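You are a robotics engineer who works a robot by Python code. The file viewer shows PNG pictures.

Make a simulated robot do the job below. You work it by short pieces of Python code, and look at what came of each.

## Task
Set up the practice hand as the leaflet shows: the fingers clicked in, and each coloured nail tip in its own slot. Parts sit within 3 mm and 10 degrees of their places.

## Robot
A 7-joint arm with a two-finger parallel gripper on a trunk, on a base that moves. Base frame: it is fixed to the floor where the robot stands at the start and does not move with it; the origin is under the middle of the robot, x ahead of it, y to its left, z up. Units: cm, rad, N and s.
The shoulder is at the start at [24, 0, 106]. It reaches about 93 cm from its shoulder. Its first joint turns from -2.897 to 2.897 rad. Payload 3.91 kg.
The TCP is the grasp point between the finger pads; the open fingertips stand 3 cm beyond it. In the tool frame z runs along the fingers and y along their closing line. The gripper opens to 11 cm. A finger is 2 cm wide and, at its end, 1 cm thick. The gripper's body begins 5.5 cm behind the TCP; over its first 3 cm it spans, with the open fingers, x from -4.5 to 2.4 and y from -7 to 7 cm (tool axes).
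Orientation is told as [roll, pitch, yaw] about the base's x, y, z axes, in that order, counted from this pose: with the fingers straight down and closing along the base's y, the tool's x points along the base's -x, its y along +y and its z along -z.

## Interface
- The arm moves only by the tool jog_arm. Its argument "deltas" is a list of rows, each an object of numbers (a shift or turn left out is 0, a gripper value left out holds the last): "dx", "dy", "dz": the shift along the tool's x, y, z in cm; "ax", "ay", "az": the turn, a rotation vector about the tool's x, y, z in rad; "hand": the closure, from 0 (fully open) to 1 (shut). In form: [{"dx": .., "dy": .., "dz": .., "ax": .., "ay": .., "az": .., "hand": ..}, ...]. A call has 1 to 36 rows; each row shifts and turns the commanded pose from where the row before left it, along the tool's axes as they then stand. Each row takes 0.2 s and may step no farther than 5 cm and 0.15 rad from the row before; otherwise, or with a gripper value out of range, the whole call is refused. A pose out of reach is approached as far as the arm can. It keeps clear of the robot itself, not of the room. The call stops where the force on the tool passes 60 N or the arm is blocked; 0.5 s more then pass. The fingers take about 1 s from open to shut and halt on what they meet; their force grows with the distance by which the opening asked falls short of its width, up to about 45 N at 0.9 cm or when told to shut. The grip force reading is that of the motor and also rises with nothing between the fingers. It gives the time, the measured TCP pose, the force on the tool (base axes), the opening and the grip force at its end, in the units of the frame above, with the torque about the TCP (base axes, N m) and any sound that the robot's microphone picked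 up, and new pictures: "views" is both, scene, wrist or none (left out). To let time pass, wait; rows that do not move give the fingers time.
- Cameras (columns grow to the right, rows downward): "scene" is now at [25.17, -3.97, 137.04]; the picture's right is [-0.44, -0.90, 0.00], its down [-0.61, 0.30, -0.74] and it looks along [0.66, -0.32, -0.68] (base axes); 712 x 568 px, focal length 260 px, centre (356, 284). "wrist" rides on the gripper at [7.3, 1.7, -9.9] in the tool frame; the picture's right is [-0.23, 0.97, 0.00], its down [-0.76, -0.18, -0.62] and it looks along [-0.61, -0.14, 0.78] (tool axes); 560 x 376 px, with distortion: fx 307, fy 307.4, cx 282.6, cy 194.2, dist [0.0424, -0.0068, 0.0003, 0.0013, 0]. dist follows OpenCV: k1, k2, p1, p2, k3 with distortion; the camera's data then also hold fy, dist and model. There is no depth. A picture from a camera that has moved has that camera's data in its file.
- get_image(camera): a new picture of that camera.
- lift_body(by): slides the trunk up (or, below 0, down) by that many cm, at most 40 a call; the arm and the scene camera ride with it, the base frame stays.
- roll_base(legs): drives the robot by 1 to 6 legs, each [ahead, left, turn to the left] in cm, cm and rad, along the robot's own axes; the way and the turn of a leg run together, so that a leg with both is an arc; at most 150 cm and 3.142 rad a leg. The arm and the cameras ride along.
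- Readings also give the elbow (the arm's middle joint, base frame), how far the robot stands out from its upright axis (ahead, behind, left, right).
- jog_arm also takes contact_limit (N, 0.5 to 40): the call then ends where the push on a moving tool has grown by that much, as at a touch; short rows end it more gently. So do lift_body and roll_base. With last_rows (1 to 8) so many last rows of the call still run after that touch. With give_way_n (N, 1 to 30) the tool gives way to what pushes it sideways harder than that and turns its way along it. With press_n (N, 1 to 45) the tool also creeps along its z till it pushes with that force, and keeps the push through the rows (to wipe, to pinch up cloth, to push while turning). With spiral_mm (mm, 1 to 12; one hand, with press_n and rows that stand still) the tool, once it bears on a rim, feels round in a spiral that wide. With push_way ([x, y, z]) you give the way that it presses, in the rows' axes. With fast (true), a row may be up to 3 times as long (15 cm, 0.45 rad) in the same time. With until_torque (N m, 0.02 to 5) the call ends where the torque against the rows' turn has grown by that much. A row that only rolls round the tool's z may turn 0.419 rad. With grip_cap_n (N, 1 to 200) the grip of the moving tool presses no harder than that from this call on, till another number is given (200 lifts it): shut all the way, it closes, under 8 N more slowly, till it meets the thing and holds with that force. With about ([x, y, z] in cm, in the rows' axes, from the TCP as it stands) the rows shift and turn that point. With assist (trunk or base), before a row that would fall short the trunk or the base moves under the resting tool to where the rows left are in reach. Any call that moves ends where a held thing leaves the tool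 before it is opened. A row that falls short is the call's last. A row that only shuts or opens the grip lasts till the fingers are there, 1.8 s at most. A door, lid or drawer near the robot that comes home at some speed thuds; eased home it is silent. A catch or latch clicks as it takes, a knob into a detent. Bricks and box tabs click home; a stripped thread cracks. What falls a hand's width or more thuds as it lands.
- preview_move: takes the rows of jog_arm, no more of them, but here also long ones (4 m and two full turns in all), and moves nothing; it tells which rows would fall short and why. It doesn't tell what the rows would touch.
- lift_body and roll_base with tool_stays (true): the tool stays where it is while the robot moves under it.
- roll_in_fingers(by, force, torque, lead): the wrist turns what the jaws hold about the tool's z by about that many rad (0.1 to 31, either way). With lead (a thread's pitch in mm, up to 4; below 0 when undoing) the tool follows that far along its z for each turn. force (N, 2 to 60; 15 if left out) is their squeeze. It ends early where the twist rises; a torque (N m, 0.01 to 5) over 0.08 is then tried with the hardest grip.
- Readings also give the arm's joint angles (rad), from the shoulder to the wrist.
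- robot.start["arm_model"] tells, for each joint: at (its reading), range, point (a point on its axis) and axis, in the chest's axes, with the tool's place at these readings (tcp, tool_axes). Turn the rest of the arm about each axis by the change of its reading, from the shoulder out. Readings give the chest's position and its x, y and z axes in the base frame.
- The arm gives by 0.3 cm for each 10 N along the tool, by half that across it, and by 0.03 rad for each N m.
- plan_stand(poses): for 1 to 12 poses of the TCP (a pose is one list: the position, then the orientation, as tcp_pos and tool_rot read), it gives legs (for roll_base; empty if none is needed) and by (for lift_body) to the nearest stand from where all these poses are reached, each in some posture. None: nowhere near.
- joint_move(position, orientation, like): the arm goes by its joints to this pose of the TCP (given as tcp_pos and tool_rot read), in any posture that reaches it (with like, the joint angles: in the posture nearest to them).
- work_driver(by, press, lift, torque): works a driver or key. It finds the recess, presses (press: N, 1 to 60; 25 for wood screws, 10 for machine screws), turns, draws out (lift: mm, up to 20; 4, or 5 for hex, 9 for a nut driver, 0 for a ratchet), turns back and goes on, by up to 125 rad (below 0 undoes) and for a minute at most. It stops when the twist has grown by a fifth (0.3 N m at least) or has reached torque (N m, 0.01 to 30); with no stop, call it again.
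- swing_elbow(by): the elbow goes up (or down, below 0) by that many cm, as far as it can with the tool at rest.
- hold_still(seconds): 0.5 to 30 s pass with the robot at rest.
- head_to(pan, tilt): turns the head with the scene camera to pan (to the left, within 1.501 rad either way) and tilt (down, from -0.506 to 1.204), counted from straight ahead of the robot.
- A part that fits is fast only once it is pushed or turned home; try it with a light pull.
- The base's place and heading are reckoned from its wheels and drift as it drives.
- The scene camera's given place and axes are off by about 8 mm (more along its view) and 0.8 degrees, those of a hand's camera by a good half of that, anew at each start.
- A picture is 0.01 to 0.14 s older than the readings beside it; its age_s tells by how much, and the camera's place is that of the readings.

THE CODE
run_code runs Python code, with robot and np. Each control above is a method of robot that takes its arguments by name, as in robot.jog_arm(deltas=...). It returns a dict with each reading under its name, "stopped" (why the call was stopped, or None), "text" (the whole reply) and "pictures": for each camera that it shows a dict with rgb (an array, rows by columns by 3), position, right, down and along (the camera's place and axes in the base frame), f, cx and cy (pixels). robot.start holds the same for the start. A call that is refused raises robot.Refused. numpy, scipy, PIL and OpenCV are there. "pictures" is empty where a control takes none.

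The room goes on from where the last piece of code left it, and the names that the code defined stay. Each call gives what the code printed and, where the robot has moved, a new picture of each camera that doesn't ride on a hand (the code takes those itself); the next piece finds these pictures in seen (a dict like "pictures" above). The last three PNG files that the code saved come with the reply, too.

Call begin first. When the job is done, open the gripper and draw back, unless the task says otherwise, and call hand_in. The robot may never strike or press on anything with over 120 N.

Request:
begin()

```text
The code runs in /workdir/runs/start0.
t: 0.0
tcp_pos: [52.45, -18.24, 115.82]
tool_rot: [0.0, -0.001, -0.001]
wrist_force: [0.1, 0.6, 0.3]
torque: [0.0, 0.0, -0.03]
opening: 11.01
finger_force: 0.0
joint angles: [-0.532, 1.929, 0.918, 1.979, 0.935, 1.962, 1.442]
elbow: [53.67, 14.56, 120.47]
trunk travel left (down, up): [-57.5, 10.7]
robot x, y, heading: [0.2, -0.02, -0.006]
stands out: [61.3, 34.0, 34.0, 34.0]
chest position: [14.05, -0.11, 105.83]
chest axes: [[1.0, 0.0, 0.0], [0.0, 1.0, 0.0], [0.0, 0.0, 1.0]]
head pan, tilt: [-0.452, 0.744]
at 0 s; pictures: scene
```

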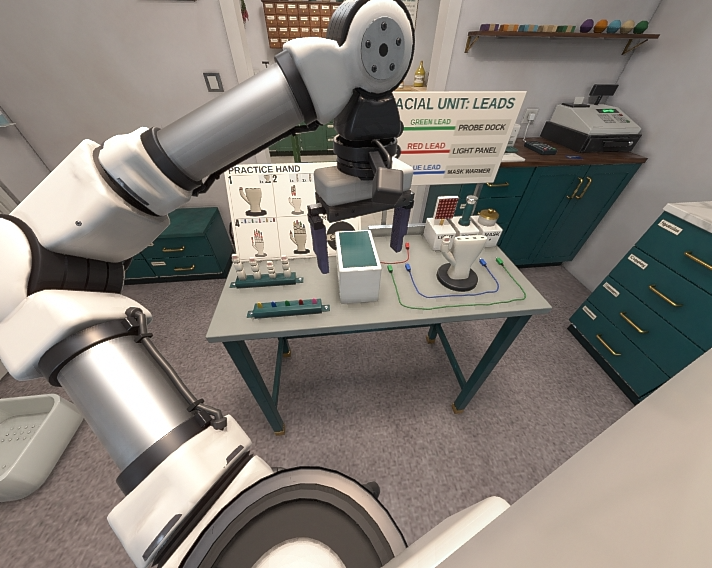

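```python
import json
from PIL import Image
for k,v in robot.start.items():
    if k!='pictures': print(k, v)
p=robot.start['pictures']['scene']
print({k:v for k,v in p.items() if k!='rgb'})
im=Image.fromarray(p['rgb']).crop((200,140,560,350)).resize((1440,840),Image.LANCZOS); im.save('a.png')
r=robot.get_image(camera='wrist')
print(r.keys())
w=r['pictures']['wrist']
print({k:v for k,v in w.items() if k!='rgb'})
Image.fromarray(w['rgb']).resize((1120,752),Image.LANCZOS).save('b.png')
```

```text
stopped None
text t: 0.0
tcp_pos: [52.45, -18.24, 115.82]
tool_rot: [0.0, -0.001, -0.001]
wrist_force: [0.1, 0.6, 0.3]
torque: [0.0, 0.0, -0.03]
opening: 11.01
finger_force: 0.0
joint angles: [-0.532, 1.929, 0.918, 1.979, 0.935, 1.962, 1.442]
elbow: [53.67, 14.56, 120.47]
trunk travel left (down, up): [-57.5, 10.7]
robot x, y, heading: [0.2, -0.02, -0.006]
stands out: [61.3, 34.0, 34.0, 34.0]
chest position: [14.05, -0.11, 105.83]
chest axes: [[1.0, 0.0, 0.0], [0.0, 1.0, 0.0], [0.0, 0.0, 1.0]]
head pan, tilt: [-0.452, 0.744]
t 0.0
tcp_pos [52.45, -18.24, 115.82]
tool_rot [0.0, -0.001, -0.001]
wrist_force [0.1, 0.6, 0.3]
torque [0.0, 0.0, -0.03]
opening 11.01
finger_force 0.0
joint angles [-0.532, 1.929, 0.918, 1.979, 0.935, 1.962, 1.442]
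elbow [53.67, 14.56, 120.47]
trunk travel left (down, up) [-57.5, 10.7]
robot x, y, heading [0.2, -0.02, -0.006]
stands out [61.3, 34.0, 34.0, 34.0]
chest position [14.05, -0.11, 105.83]
chest axes [[1.0, 0.0, 0.0], [0.0, 1.0, 0.0], [0.0, 0.0, 1.0]]
head pan, tilt [-0.452, 0.744]
arm_model {'at': [-0.53145, 1.92911, 0.91839, 1.9799, 0.93637, 1.96227, 1.44094], 'range': [[-2.86234, 2.86234], [-1.15192, 2.16421], [-2.56563, 2.56563], [0.03491, 2.56563], [-2.86234, 2.86234], [-2.00713, 2.00713], [-3.00197, 3.00197]], 'point': [[10.0, 0.0, 10.0], [10.0, 0.0, 0.0], [18.72, 5.13, 3.79], [39.84, 14.29, 14.63], [41.37, 4.16, 20.96], [38.43, -18.27, 30.32], [38.44, -18.28, 23.32]], 'axis': [[0.0, 0.0, -1.0], [0.5068, -0.8621, 0.0], [0.8073, 0.4746, 0.3507], [0.5479, -0.3821, -0.7442], [-0.1201, -0.9163, 0.3821], [0.9915, -0.1299, 0.0001], [0.0001, -0.0005, -1.0]], 'slides': [False, False, False, False, False, False, False], 'tcp': [38.44, -18.29, 9.82], 'tool_axes': [[-1.0, 0.0004, -0.0001], [0.0004, 1.0, -0.0005], [0.0001, -0.0005, -1.0]]}
{'position': array([ 25.17,  -3.97, 137.04]), 'right': array([-0.4364, -0.8998,  0.    ]), 'down': array([-0.6096,  0.2957, -0.7355]), 'along': array([ 0.6618, -0.321 , -0.6775]), 'f': 260.4, 'cx': 356.0, 'cy': 284.0, 'age_s': 0.121}
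dict_keys(['stopped', 'text', 'taken', 'pictures'])
{'position': array([ 45.19, -16.6 , 125.69]), 'right': array([ 0.2271,  0.9739, -0.0016]), 'down': array([ 0.7623, -0.1768,  0.6226]), 'along': array([ 0.6061, -0.1425, -0.7826]), 'f': 307.0, 'cx': 282.6, 'cy': 194.2, 'fy': 307.4, 'dist': array([ 0.0424, -0.0068,  0.0003,  0.0013,  0.    ]), 'model': 'radial', 'age_s': 0.109}
at 0 s; pictures: a.png, b.png
```

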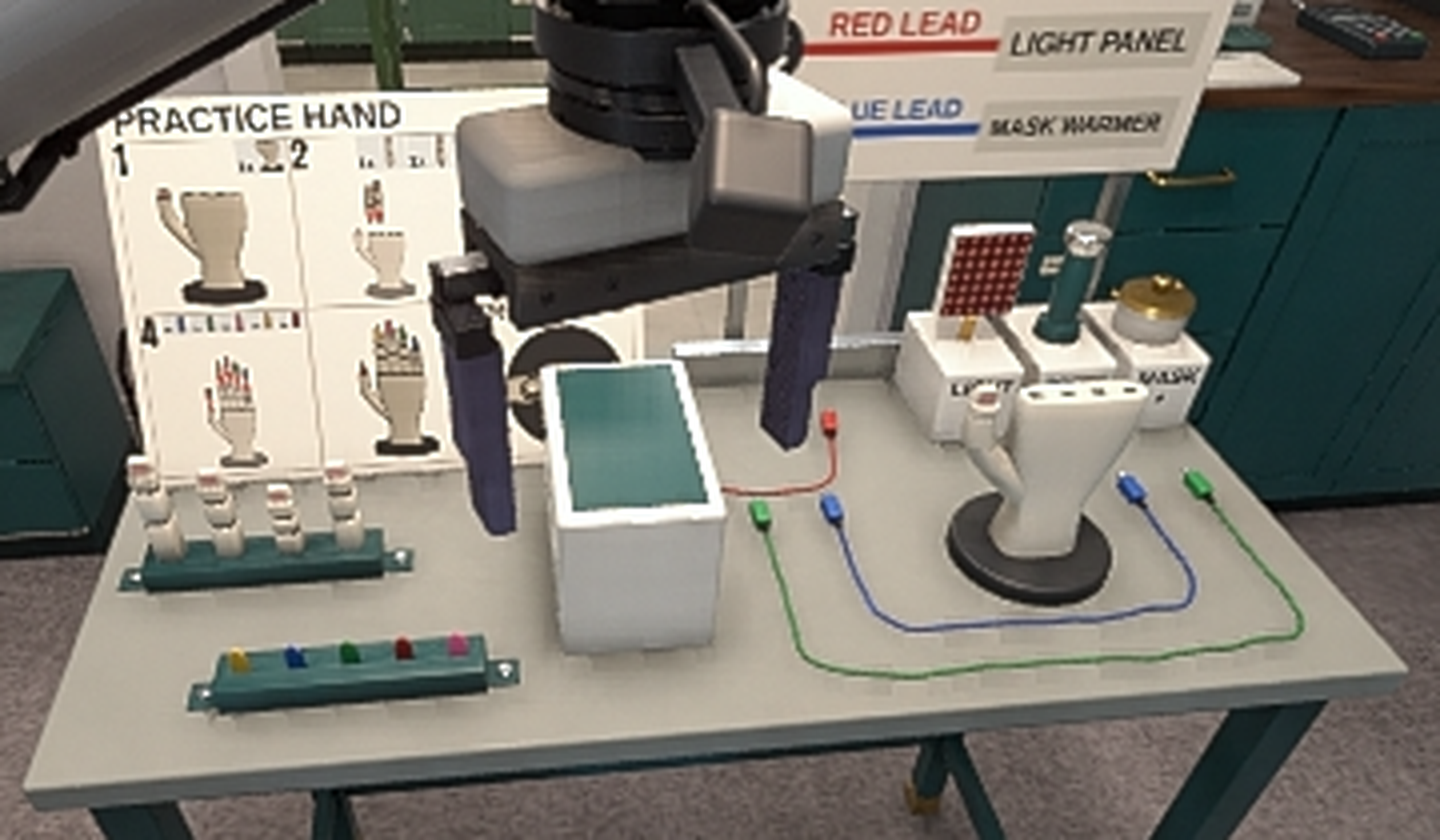

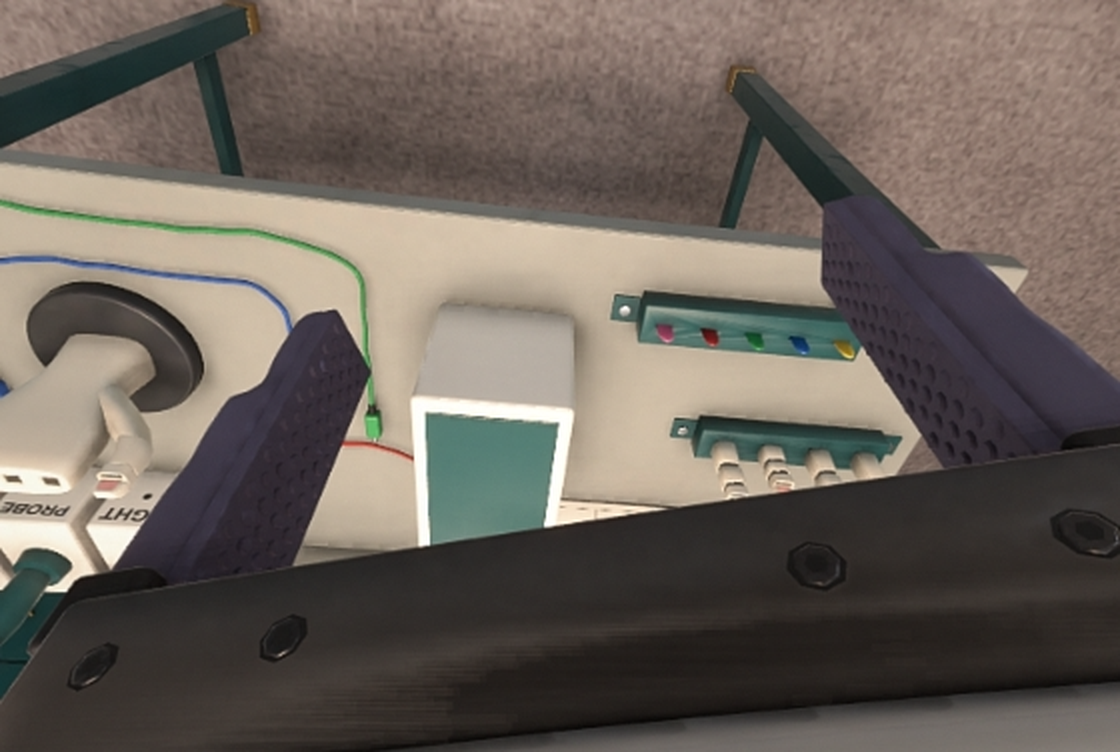

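```python
import cv2, time, pickle
from scipy.spatial.transform import Rotation as Rot
from PIL import ImageDraw
np.set_printoptions(precision=3,suppress=True)
R0=np.diag([-1.,1,-1])
def Rof(rpy): return Rot.from_euler('xyz',rpy).as_matrix()@R0
def rpyof(R): return Rot.from_matrix(R@R0.T).as_euler('xyz')
def KD(p):
    K=np.array([[p['f'],0,p['cx']],[0,p.get('fy',p['f']),p['cy']],[0,0,1.]])
    return K,np.array(p.get('dist',np.zeros(5)),float)
def camR(p):
    M=np.array([p['right'],p['down'],p['along']],float).T
    u,s,vt=np.linalg.svd(M); return u@vt
def ray(p,uv):
    K,D=KD(p)
    x=cv2.undistortPoints(np.array([[uv]],float),K,D)[0,0]
    d=camR(p)@np.array([x[0],x[1],1]); return np.array(p['position'],float),d/np.linalg.norm(d)
def proj(p,X):
    K,D=KD(p); X=np.atleast_2d(np.array(X,float))
    c=(X-p['position'])@camR(p)
    return cv2.projectPoints(c,np.zeros(3),np.zeros(3),K,D)[0][:,0]
def onz(p,uv,z):
    o,d=ray(p,uv); return o+d*(z-o[2])/d[2]
def tri(obs):
    A=np.zeros((3,3));b=np.zeros(3);rs=[ray(p,uv) for p,uv in obs]
    for o,d in rs:
        M=np.eye(3)-np.outer(d,d);A+=M;b+=M@o
    X=np.linalg.solve(A,b)
    return X,np.array([np.linalg.norm(np.cross(X-o,d)) for o,d in rs])
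S0=p;W0=w
def sc(u,v): return (200+u/4-.5,140+v/4-.5)
def wc(u,v): return (u/2-.5,v/2-.5)
for n,a,b in [('corner',(24,790),(1027,265)),('screwtips R',(505,668),(625,311)),('screwfing R',(401,556),(682,430)),('green plug',(760,515),(373,422)),('box FL',(556,520),(575,402)),('box FR',(724,512),(413,395)),('thumb',(985,398),(108,485))]:
    print(n,tri([(S0,sc(*a)),(W0,wc(*b))]))
```

```text
corner (array([74.734, 12.069, 83.97 ]), array([0.903, 0.903]))
screwtips R (array([ 69.994, -17.438,  86.131]), array([0.556, 0.556]))
screwfing R (array([ 83.678, -14.591,  85.805]), array([0.787, 0.787]))
green plug (array([ 71.996, -37.505,  90.859]), array([0.347, 0.347]))
box FL (array([ 66.752, -20.544,  99.906]), array([0.723, 0.723]))
box FR (array([ 63.573, -29.029, 100.194]), array([0.29, 0.29]))
thumb (array([ 64.734, -47.686, 101.64 ]), array([0.1, 0.1]))
at 0 s; pictures: none, as the robot has not moved
```

```python
for n,a in [('FL',(24,790)),('FR',(1405,672)),('BR',(1165,385)),('leaf L',(140,485)),('leaf m',(540,462)),('handbase',(1030,545)),('tips L',(203,694)),('tips R',(505,668)),('fing L',(133,578)),('fing R',(401,556)),('box bl',(562,650)),('box br',(712,642))]:
    print(n,onz(S0,sc(*a),85.5))
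def state():
    return robot.hold_still(seconds=0.5)
r=state();print(r['text'])
```

```text
FL [74.387 12.181 85.5  ]
FR [ 44.596 -70.982  85.5  ]
BR [ 77.441 -84.091  85.5  ]
leaf L [102.655   2.132  85.5  ]
leaf m [ 91.43  -28.167  85.5  ]
handbase [ 65.493 -57.489  85.5  ]
tips L [77.504  1.279 85.5  ]
tips R [ 71.059 -17.247  85.5  ]
fing L [91.227  4.009 85.5  ]
fing R [ 85.037 -14.314  85.5  ]
box bl [ 70.915 -21.325  85.5  ]
box br [ 67.125 -30.863  85.5  ]
t: 0.5
tcp_pos: [52.45, -18.24, 115.82]
tool_rot: [0.0, -0.001, -0.001]
wrist_force: [0.5, -0.4, -0.2]
mean force: [-0.1, -0.18, 0.15]
torque: [0.02, 0.01, -0.01]
opening: 11.01
finger_force: 0.1
joint angles: [-0.531, 1.929, 0.918, 1.979, 0.935, 1.962, 1.442]
elbow: [53.67, 14.56, 120.47]
trunk travel left (down, up): [-57.5, 10.7]
robot x, y, heading: [0.2, -0.02, -0.006]
stands out: [61.3, 34.0, 34.0, 34.0]
chest position: [14.05, -0.11, 105.83]
chest axes: [[1.0, 0.0, 0.0], [0.0, 1.0, 0.0], [0.0, 0.0, 1.0]]
head pan, tilt: [-0.452, 0.744]
at 1 s; pictures: scene
```

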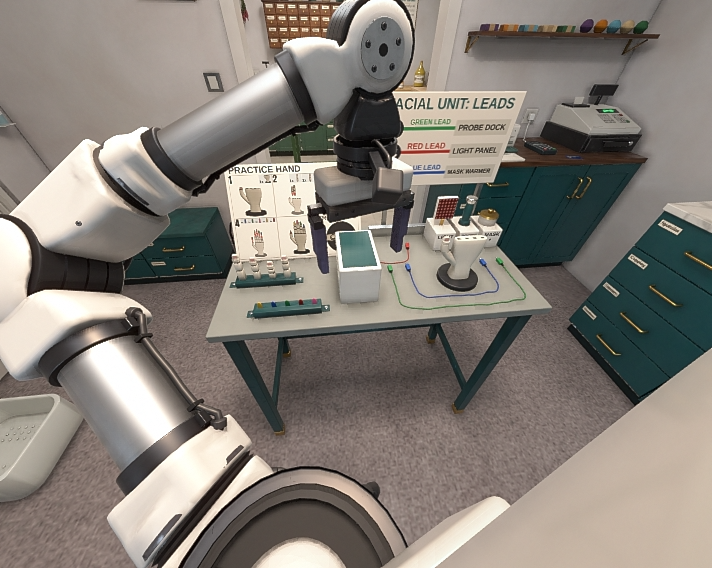

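```python
LAST={'r':r}
def cur():
    r=LAST['r']; return np.array(r['tcp_pos'],float),Rof(r['tool_rot'])
def brief(r):
    print('t',r['t'],'pos',r['tcp_pos'],'rot',r['tool_rot'],'F',r['wrist_force'],'mF',r.get('mean force'),'T',r['torque'],'open',r['opening'],'grip',r['finger_force'],'stopped',r['stopped'])
    for l in r['text'].split('\n'):
        if not l.split(':')[0] in ('t','tcp_pos','tool_rot','wrist_force','mean force','torque','opening','finger_force','joint angles','elbow','trunk travel left (down, up)','robot x, y, heading','stands out','chest position','chest axes','head pan, tilt'): print('  >>',l)
def mkrows(p0,Ra,p1,Rb,step=3.0,astep=0.1,hand=None):
    rv=Rot.from_matrix(Ra.T@Rb).as_rotvec(); d=np.array(p1,float)-p0
    n=int(max(1,np.ceil(np.linalg.norm(d)/step),np.ceil(np.linalg.norm(rv)/astep)))
    rows=[];R=Ra.copy()
    for i in range(n):
        s=R.T@(d/n)
        row=dict(dx=float(s[0]),dy=float(s[1]),dz=float(s[2]),ax=float(rv[0]/n),ay=float(rv[1]/n),az=float(rv[2]/n))
        if hand is not None: row['hand']=hand
        rows.append(row);R=R@Rot.from_rotvec(rv/n).as_matrix()
    return rows
def jog(rows,quiet=False,**kw):
    for i in range(0,len(rows),36):
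        r=robot.jog_arm(deltas=rows[i:i+36],**kw);LAST['r']=r
        if r['stopped']: break
    if not quiet or r['stopped']: brief(r)
    return r
def go(p1,Rb=None,step=3.0,astep=0.1,hand=None,quiet=False,**kw):
    p0,Ra=cur()
    if Rb is None: Rb=Ra
    return jog(mkrows(p0,Ra,p1,Rb,step,astep,hand),quiet=quiet,**kw)
def prev(p1,Rb):
    p0,Ra=cur(); r=robot.preview_move(deltas=mkrows(p0,Ra,p1,Rb,4.9,0.149)[:36]); print(r['text'])
PICS={}
def snap(name,cam='wrist',save=True,scale=2,rot=False):
    q=robot.get_image(camera=cam)['pictures'][cam]; q=dict(q); q['tcp'],q['R']=cur(); PICS[name]=q
    if save:
        im=Image.fromarray(q['rgb']); im=im.resize((im.width*scale,im.height*scale),Image.LANCZOS)
        if rot: im=im.rotate(180)
        im.save(name+'.png')
    return q
CAMT=np.array([7.3,1.7,-9.9])
YAW=-0.344
Rl=Rof([0,-0.85,YAW+0.15])
pl=np.array([70,-8,113])-Rl@CAMT
print(pl); prev(pl,Rl)
```

```text
[ 81.698 -12.031 111.951]
every row is in reach
at 1 s; pictures: scene
```

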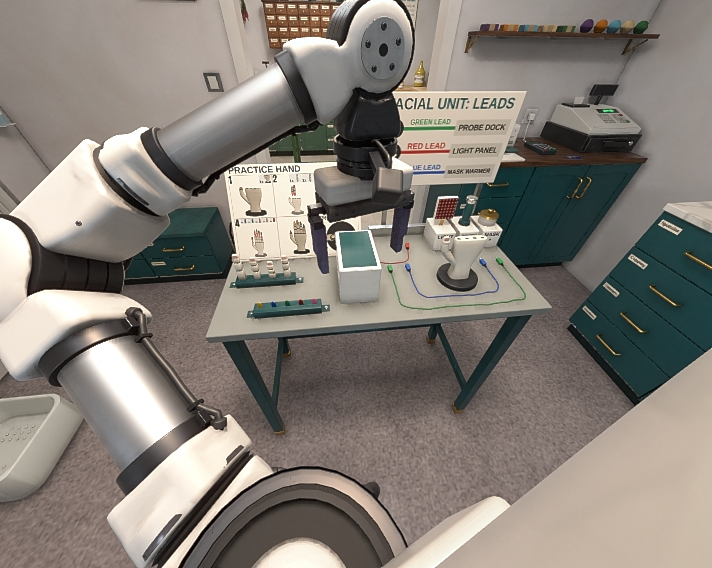

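```python
go(pl,Rl)
q=snap('L1',scale=3,rot=True)
```

```text
t 3.3 pos [81.67, -12.12, 111.87] rot [-0.003, -0.85, -0.191] F [0.2, -0.8, -0.6] mF None T [0.0, -0.02, 0.0] open 11.01 grip 0.1 stopped None
  >> joints allow a turn about the tool's z of: [0.873, -5.76]
at 3 s; pictures: scene, L1.png
```

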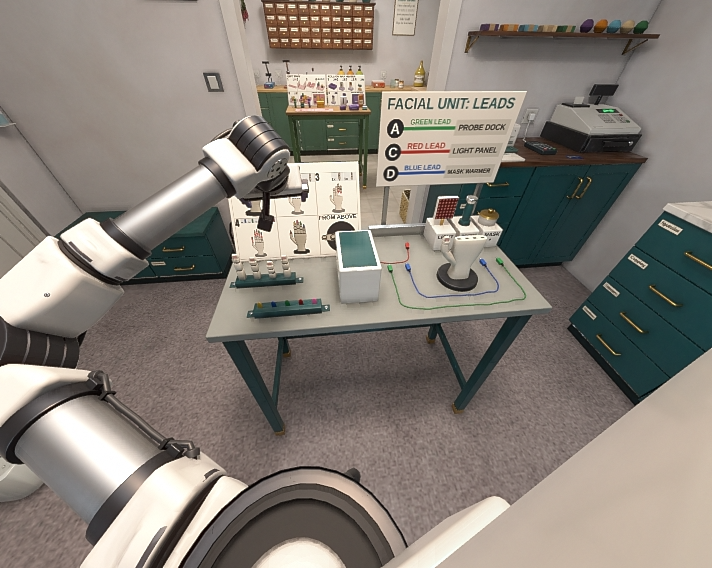

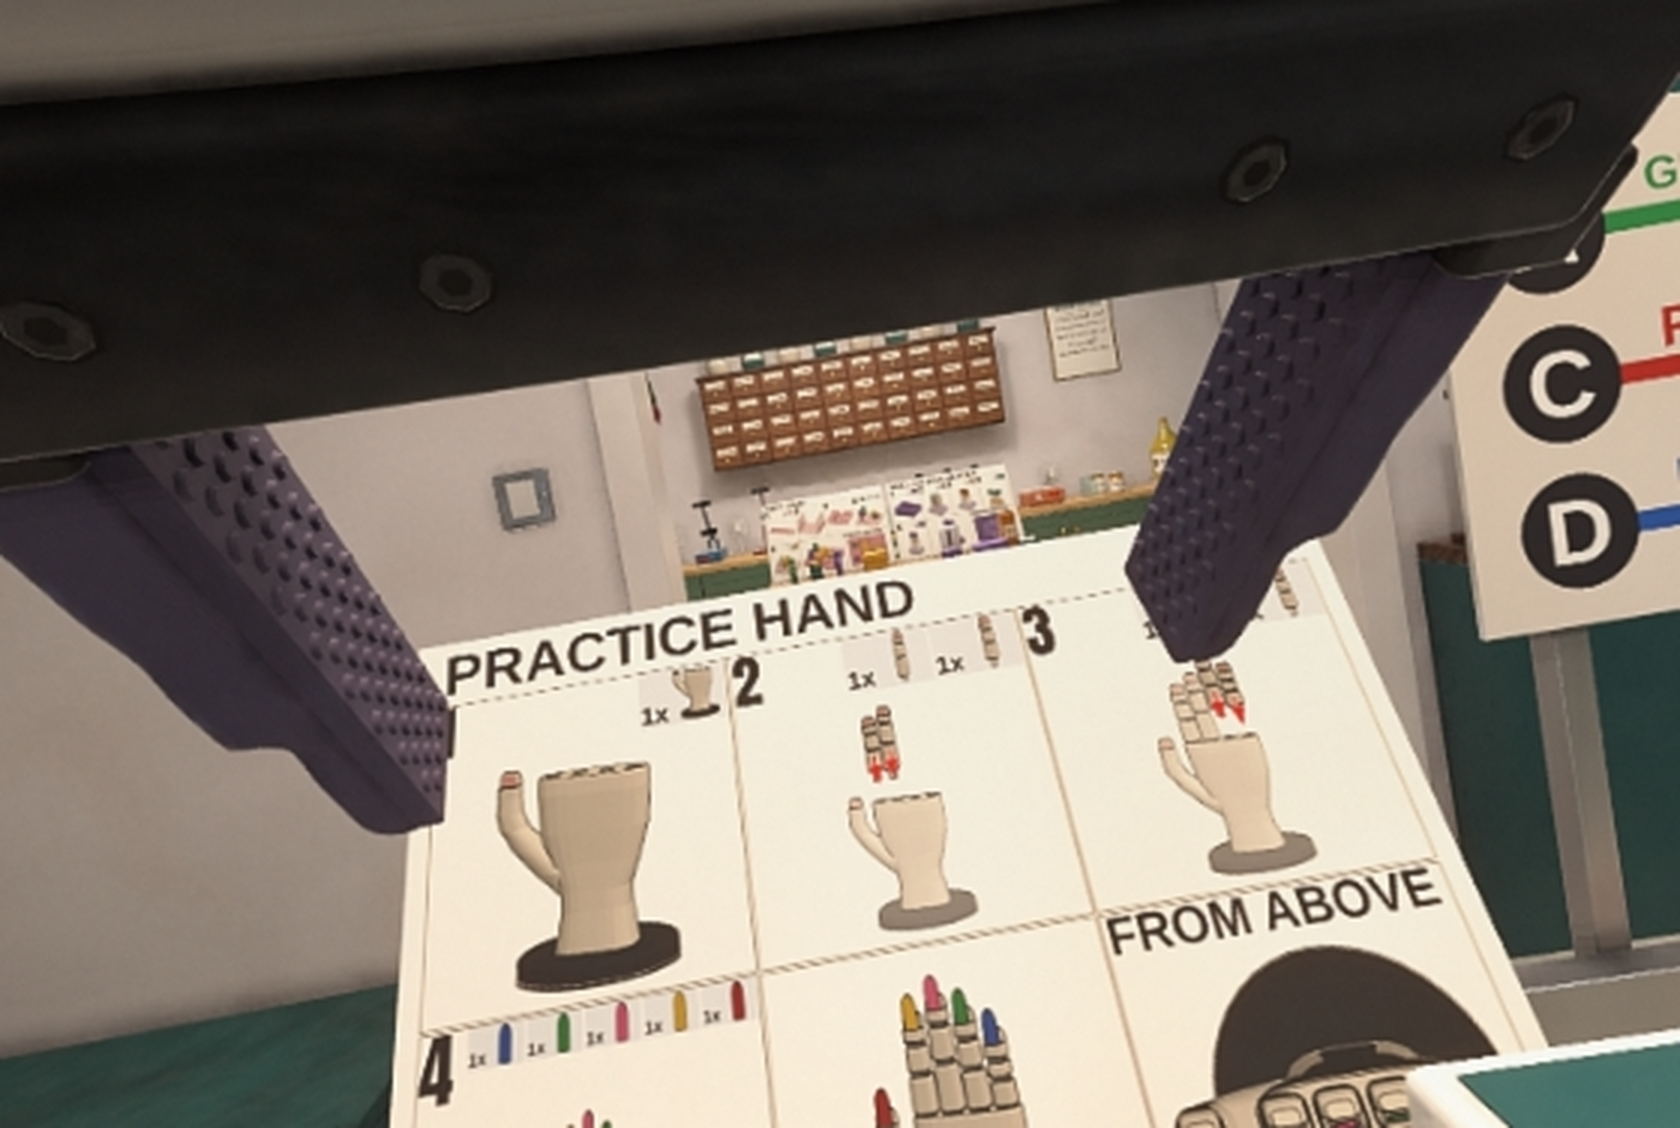

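```python
Rl=Rof([0,-0.42,YAW+0.15])
go(np.array([78,-10,116])-Rl@CAMT,Rl)
q=snap('L2',scale=3,rot=True)
```

```text
t 4.9 pos [88.35, -13.73, 109.85] rot [0.001, -0.42, -0.191] F [-0.1, 0.0, -0.2] mF None T [-0.02, -0.02, 0.01] open 11.01 grip 0.1 stopped None
  >> joints allow a turn about the tool's z of: [0.524, -5.585]
at 5 s; pictures: scene, L2.png
```

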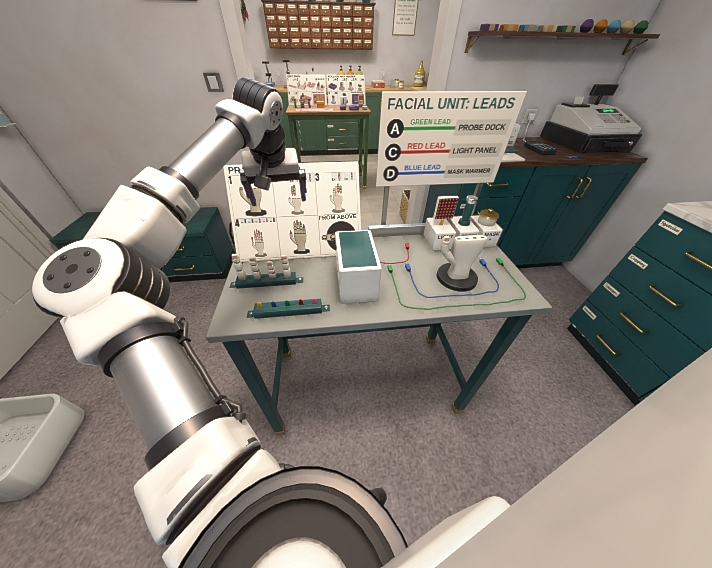

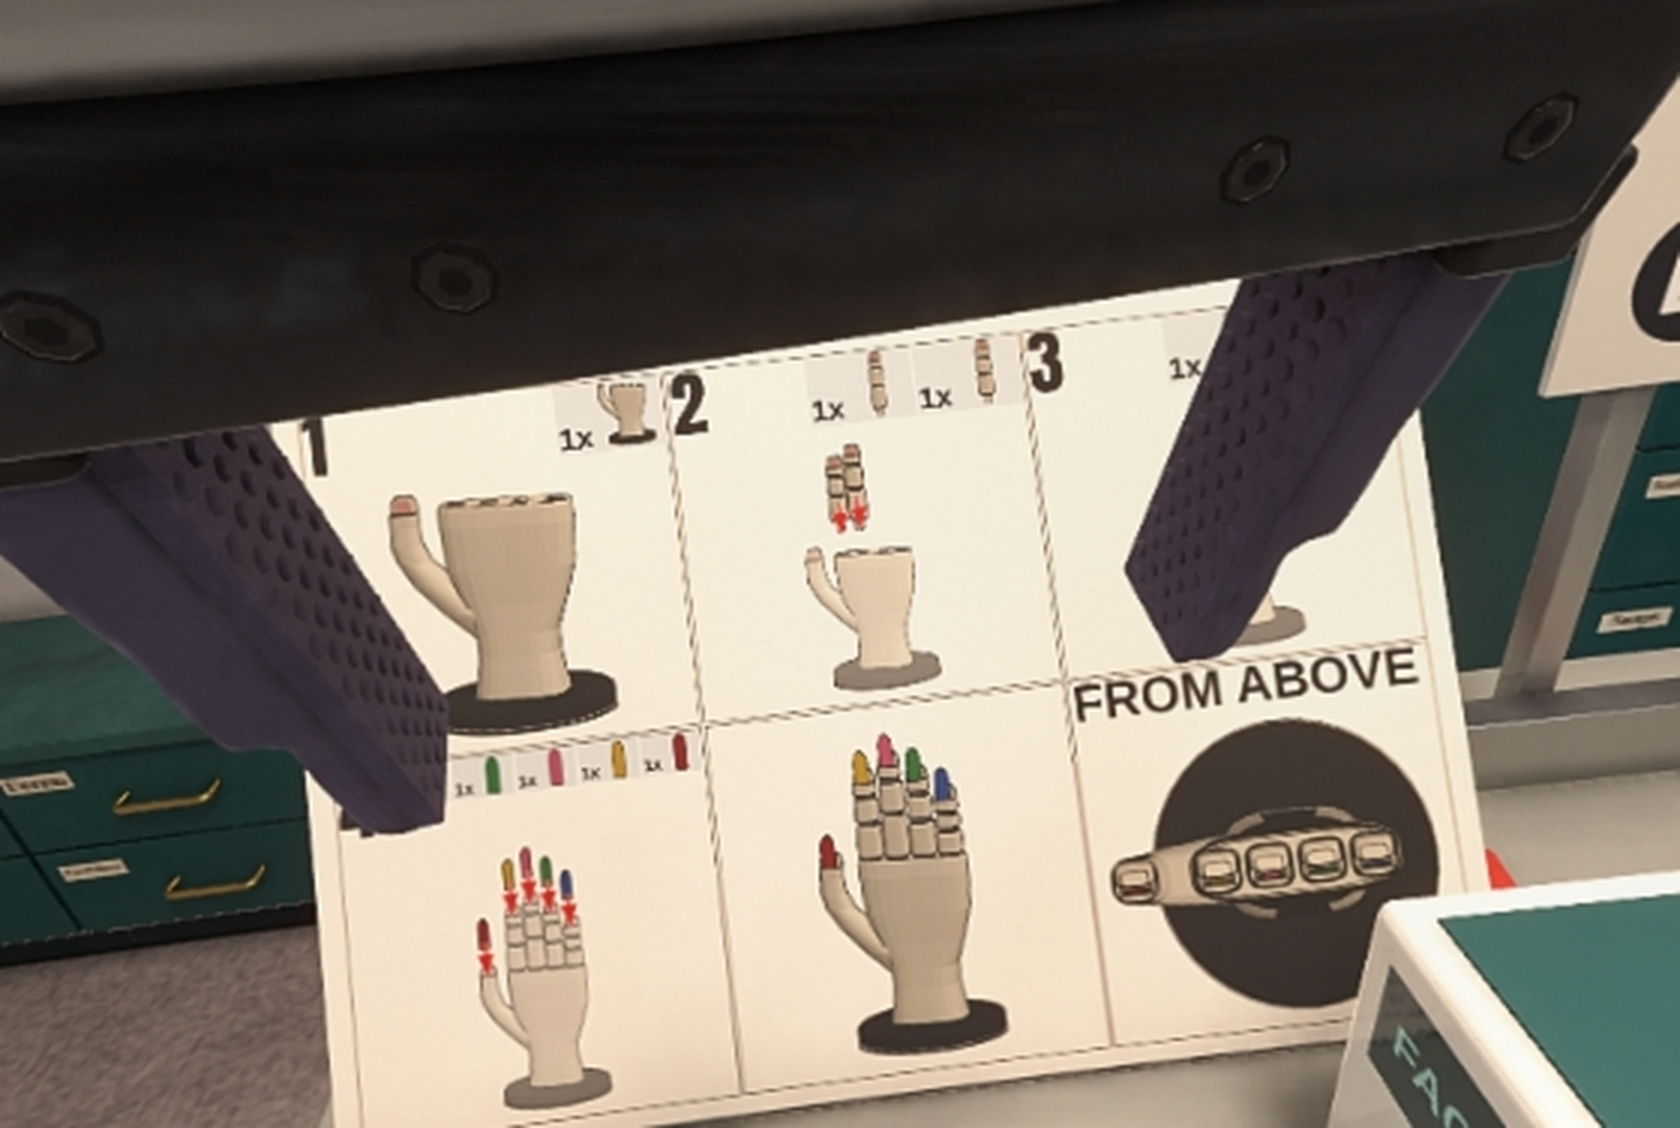

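```python
def r3(u,v): return (559-((u+.5)/3-.5),375-((v+.5)/3-.5))
A,B=PICS['L1'],PICS['L2']
for n,a,b in [('x12',(758,971),(702,724)),('x23',(1096,914),(1067,681)),('pink',(930,977),(884,736)),('thumb1',(510,780),(403,505)),('2',(748,683),(690,403)),('3',(1040,632),(1046,363)),('E',(1440,860),(1424,637))]:
    print(n,tri([(A,r3(*a)),(B,r3(*b))]))
```

```text
x12 (array([106.029, -14.441,  94.251]), array([0.045, 0.045]))
x23 (array([101.582, -27.479,  94.165]), array([0.032, 0.032]))
pink (array([103.319, -20.615,  93.094]), array([0.034, 0.034]))
thumb1 (array([113.918,  -6.436, 102.341]), array([0.096, 0.096]))
2 (array([112.742, -17.556, 104.259]), array([0.063, 0.063]))
3 (array([107.823, -30.724, 104.354]), array([0.023, 0.023]))
E (array([ 97.843, -41.324,  93.56 ]), array([0.035, 0.035]))
at 5 s; pictures: none, as the robot has not moved
```

```python
Rl=Rof([0,-0.25,YAW+0.15])
go(np.array([92,-21,118])-Rl@CAMT,Rl)
q=snap('L3',scale=3,rot=True)
Rl=Rof([0,-0.12,YAW+0.15])
go(np.array([89,-15,111])-Rl@CAMT,Rl)
q=snap('L4',scale=3,rot=True)
```

```text
t 6.5 pos [95.89, -20.24, 110.13] rot [0.0, -0.316, -0.195] F [-0.3, -0.4, -0.3] mF None T [0.01, -0.02, -0.01] open 11.01 grip 0.1 stopped None
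  >> out of reach, approached as far as the arm can: row 4 (row 4: the arm is stretched; short by 1.0 cm and 0.017 rad)
  >> joints allow a turn about the tool's z of: [0.0, -5.934]
t 7.2 pos [95.8, -20.03, 109.21] rot [-0.003, -0.297, -0.194] F [0.8, -0.2, 1.2] mF None T [-0.03, 0.01, 0.0] open 11.01 grip 0.1 stopped None
  >> out of reach, approached as far as the arm can: row 1 (row 1: the arm is stretched; short by 1.7 cm and 0.035 rad)
  >> joints allow a turn about the tool's z of: [0.0, -5.934]
at 7 s; pictures: scene, L3.png, L4.png
```

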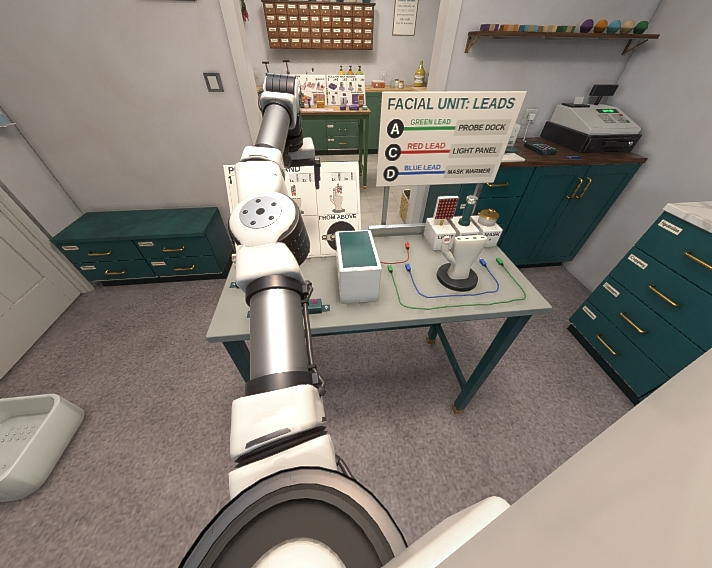

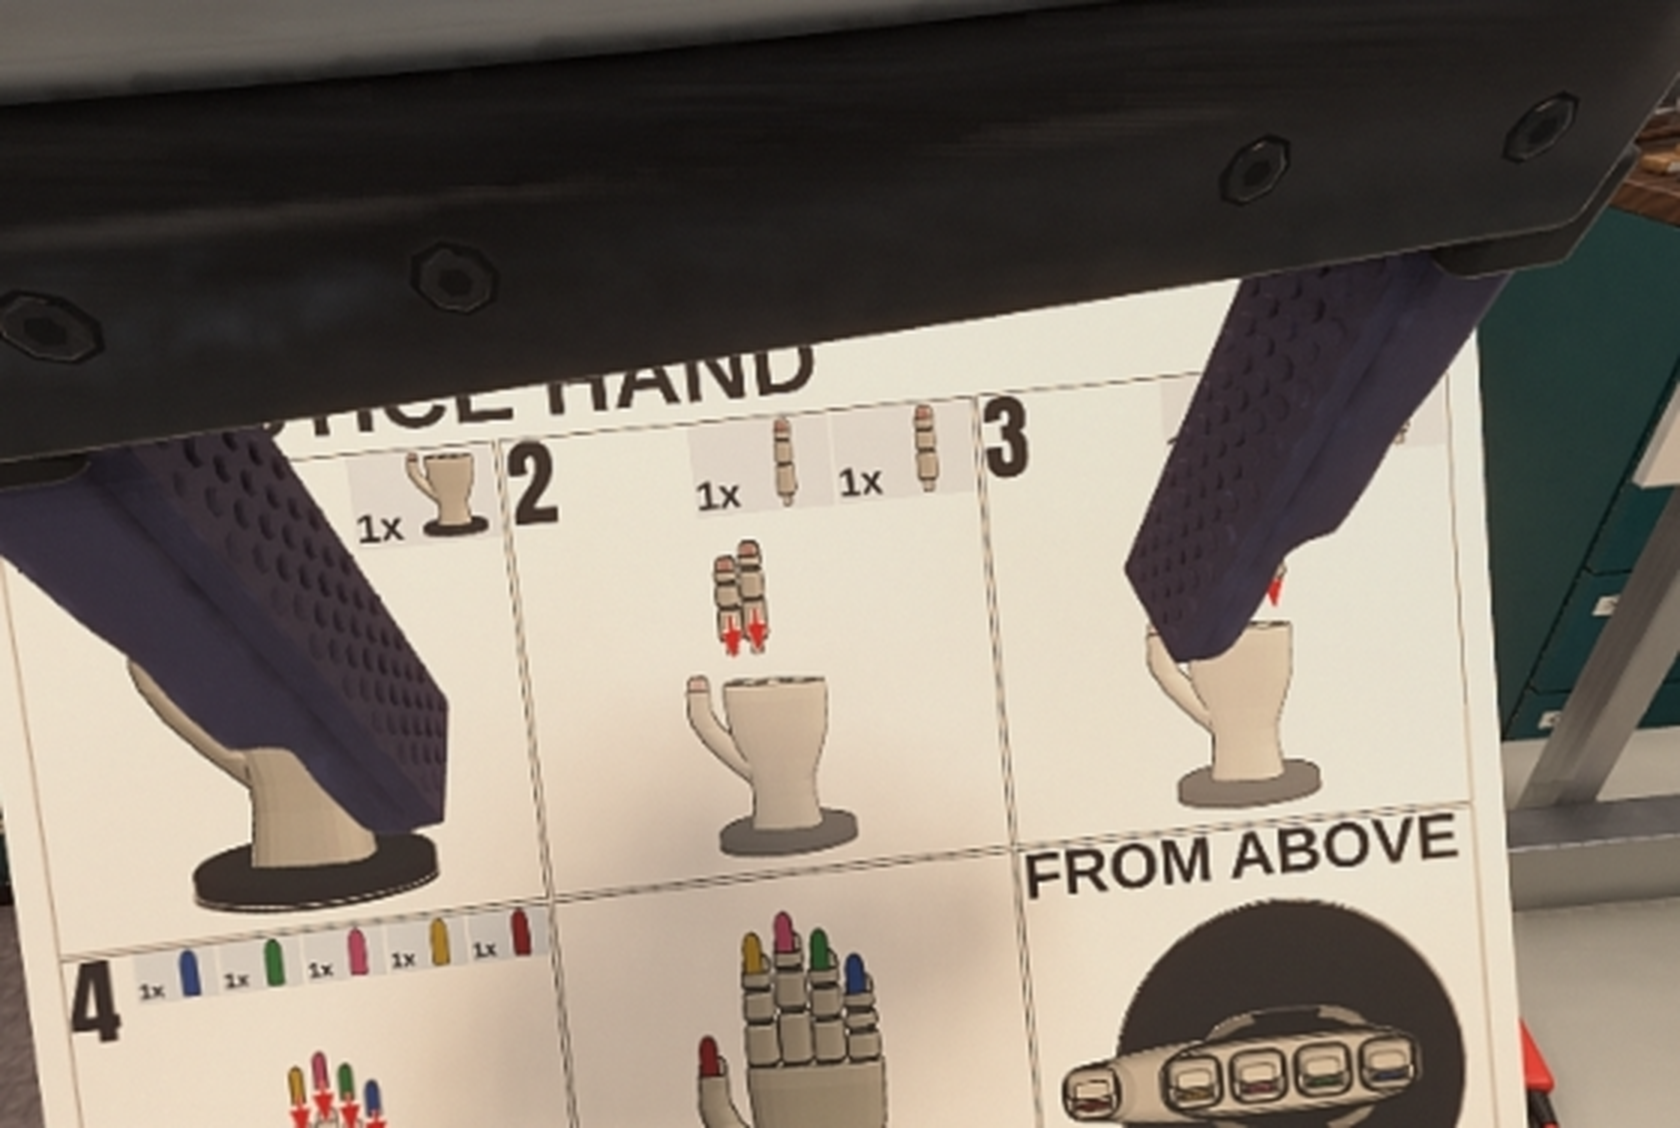

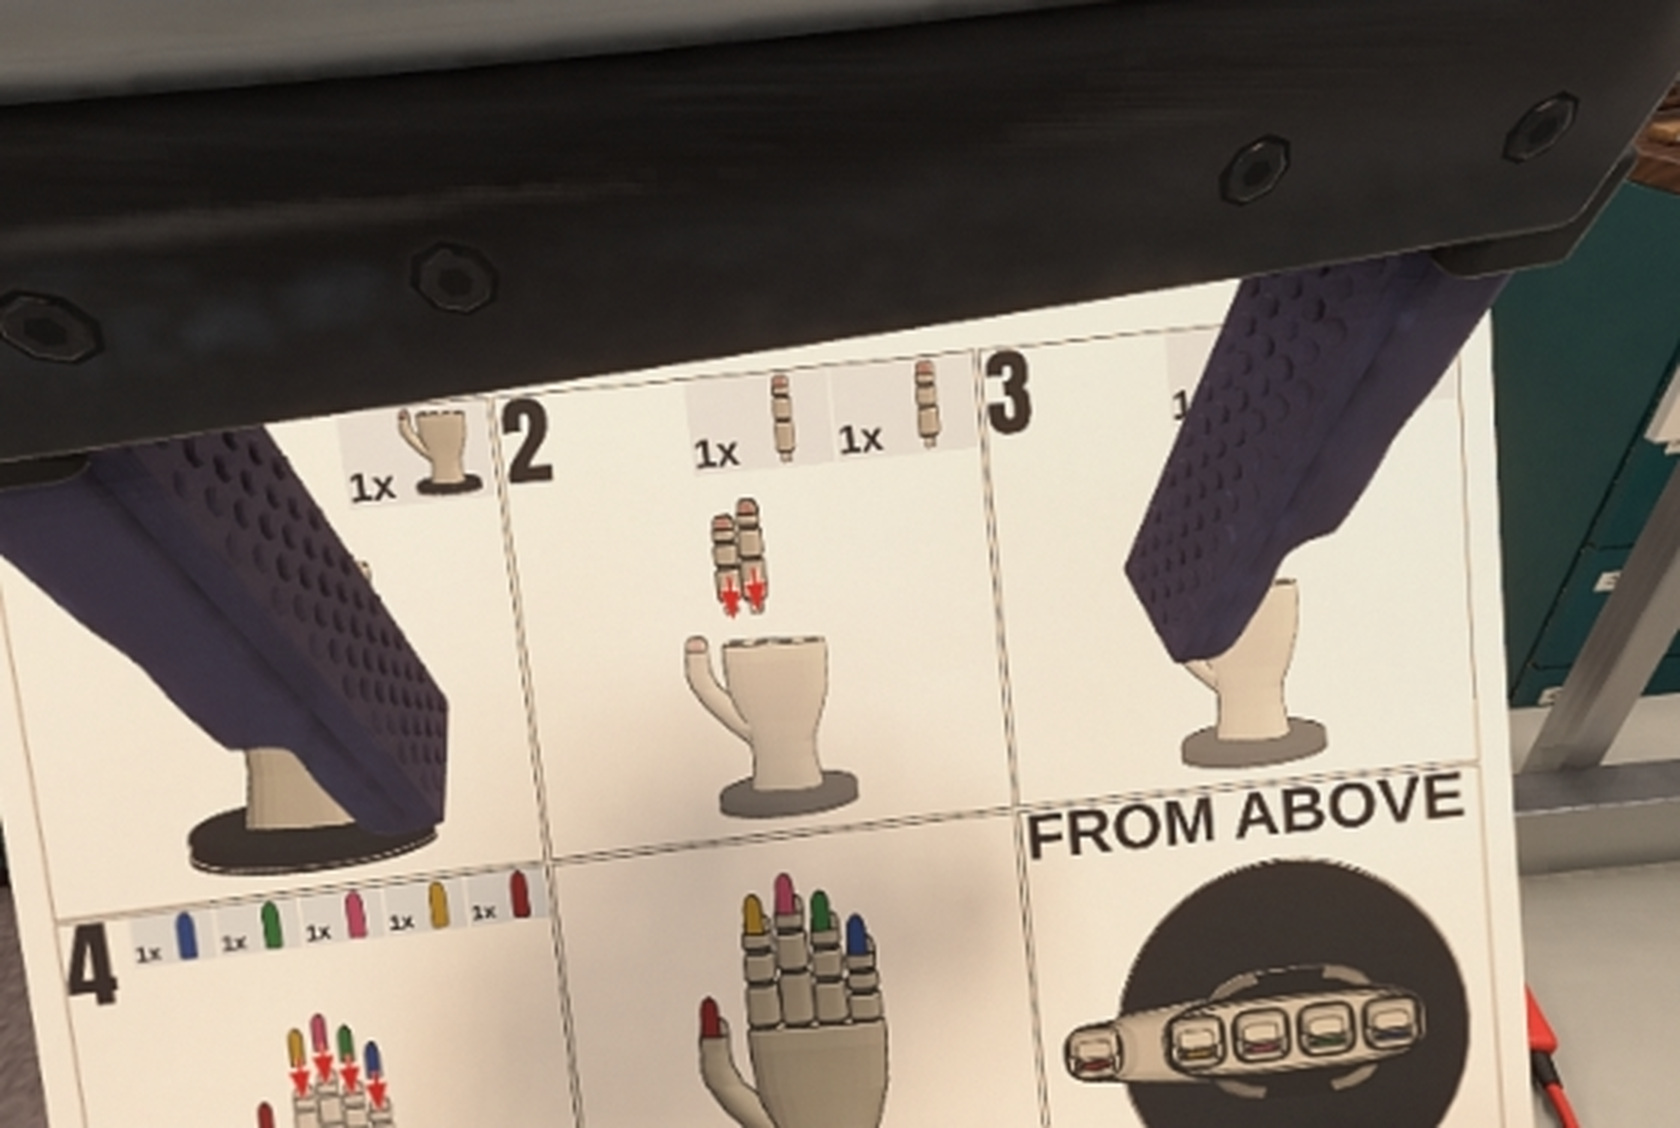

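```python
go([65,-10,118],Rof([0,0,0]))
r=robot.roll_base(legs=[[0,0,-0.338],[17,-3,0]]);LAST['r']=r;print(r['text'])
```

```text
t 10.2 pos [64.83, -9.95, 118.11] rot [0.008, 0.001, 0.001] F [0.7, 0.1, -0.3] mF None T [0.04, 0.02, 0.02] open 11.01 grip 0.1 stopped None
  >> joints allow a turn about the tool's z of: [1.047, -5.061]
t: 13.1
tcp_pos: [73.08, -39.68, 118.03]
tool_rot: [0.007, 0.002, -0.339]
wrist_force: [0.1, 0.6, 0.5]
torque: [0.0, 0.0, -0.01]
opening: 11.01
finger_force: 0.1
joint angles: [-0.7, 1.967, 1.031, 1.682, 1.068, 2.019, 1.934]
elbow: [69.44, -8.14, 121.58]
trunk travel left (down, up): [-57.6, 10.7]
robot x, y, heading: [15.14, -9.02, -0.339]
stands out: [69.7, 34.0, 34.0, 34.0]
chest position: [28.45, -13.38, 106.06]
chest axes: [[0.9427, -0.3337, -0.0003], [0.3337, 0.9427, 0.0], [0.0003, -0.0001, 1.0]]
head pan, tilt: [-0.452, 0.745]
at 13 s; pictures: scene
```

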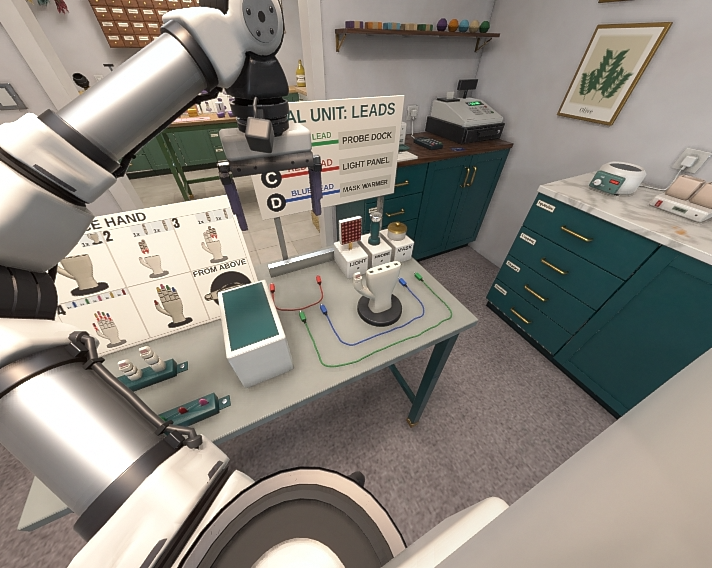

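```python
Rl=Rof([0,-0.2,YAW+0.15])
go(np.array([86,-15,120])-Rl@CAMT,Rl)
go(np.array([89,-16,109])-Rl@CAMT,Rl)
q=snap('L5',scale=3,rot=True)
```

```text
t 15.7 pos [95.02, -18.61, 111.88] rot [0.003, -0.194, -0.2] F [-0.9, -0.1, -0.6] mF None T [-0.01, 0.0, 0.01] open 11.01 grip 0.0 stopped None
  >> joints allow a turn about the tool's z of: [0.349, -5.585]
t 17.0 pos [97.37, -19.29, 101.03] rot [0.0, -0.205, -0.189] F [-0.5, -0.2, -0.4] mF None T [0.0, -0.03, 0.02] open 11.01 grip 0.1 stopped None
  >> joints allow a turn about the tool's z of: [0.349, -5.585]
at 17 s; pictures: scene, L5.png
```

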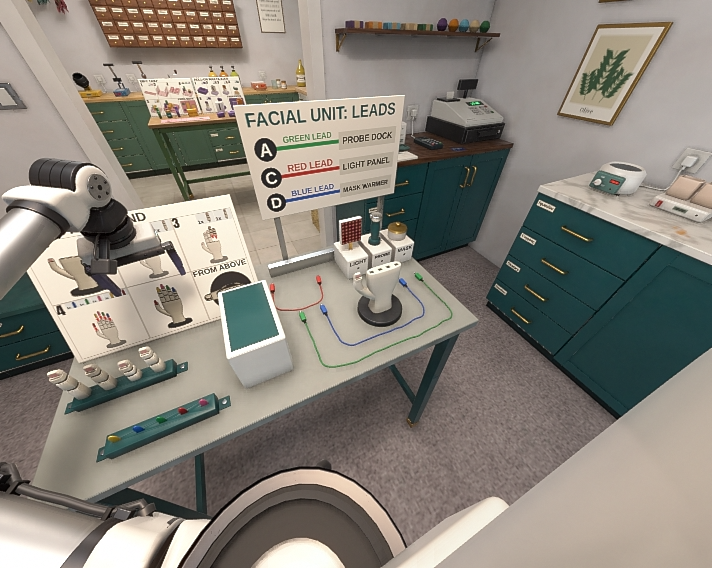

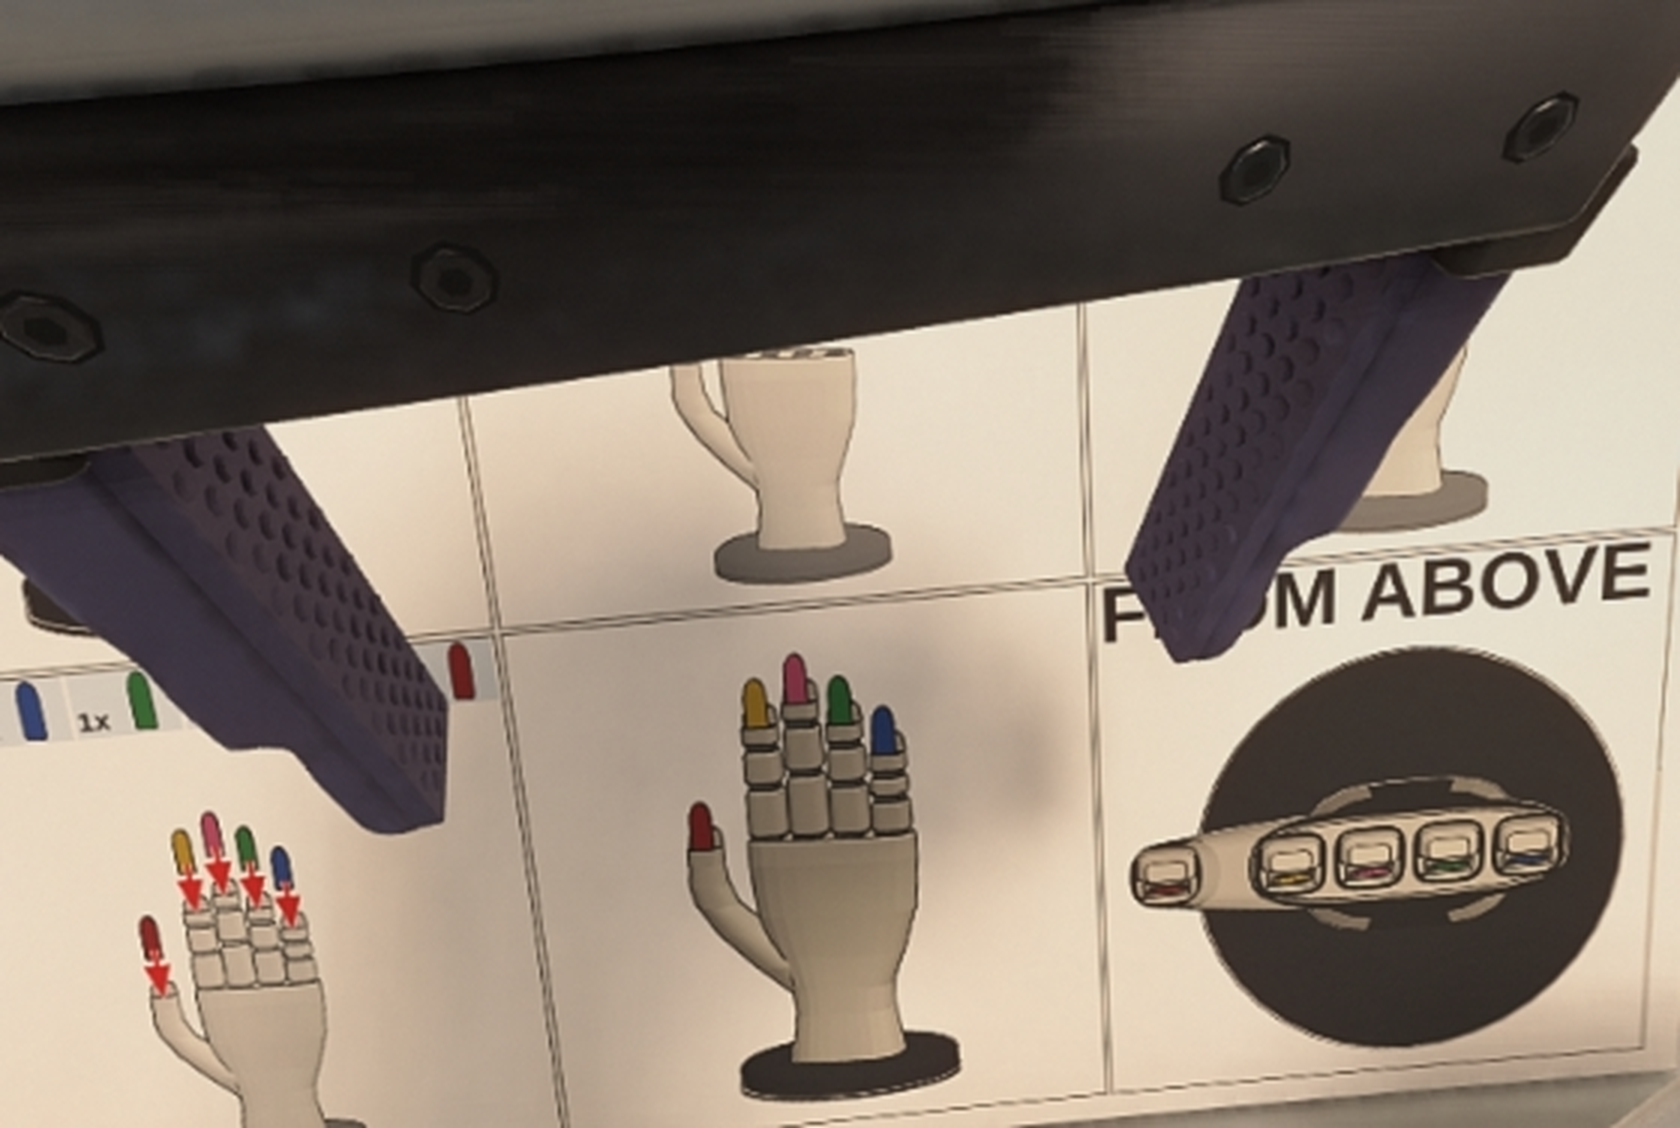

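```python
U=np.array([np.cos(YAW),np.sin(YAW),0]);V=np.array([-np.sin(YAW),np.cos(YAW),0]);Z=np.array([0,0,1.])
def look(target,dist,rpy,dirt=(-0.44,-0.12,0.89)):
    R=Rof(rpy); d=np.array(dirt,float); d/=np.linalg.norm(d)
    c=np.array(target,float)-dist*(R@d)
    return c-R@CAMT,R
go([88,-14,110])
FR=np.array([90,-5,89.])
p1,R1=look(FR,24,[0,-0.35,YAW+0.1]);print(p1)
go(p1,R1); q=snap('F1',scale=3,rot=True)
```

```text
t 18.9 pos [88.09, -14.04, 109.58] rot [0.0, -0.205, -0.189] F [-0.3, -0.1, 0.1] mF None T [-0.02, 0.01, 0.01] open 11.01 grip 0.0 stopped None
  >> joints allow a turn about the tool's z of: [0.524, -2.618]
[83.501 -2.166 98.647]
t 20.6 pos [83.43, -2.02, 98.72] rot [-0.002, -0.349, -0.247] F [0.4, 0.0, 0.4] mF None T [0.02, 0.02, -0.03] open 11.01 grip 0.0 stopped None
  >> joints allow a turn about the tool's z of: [0.175, -5.76]
at 21 s; pictures: scene, F1.png
```

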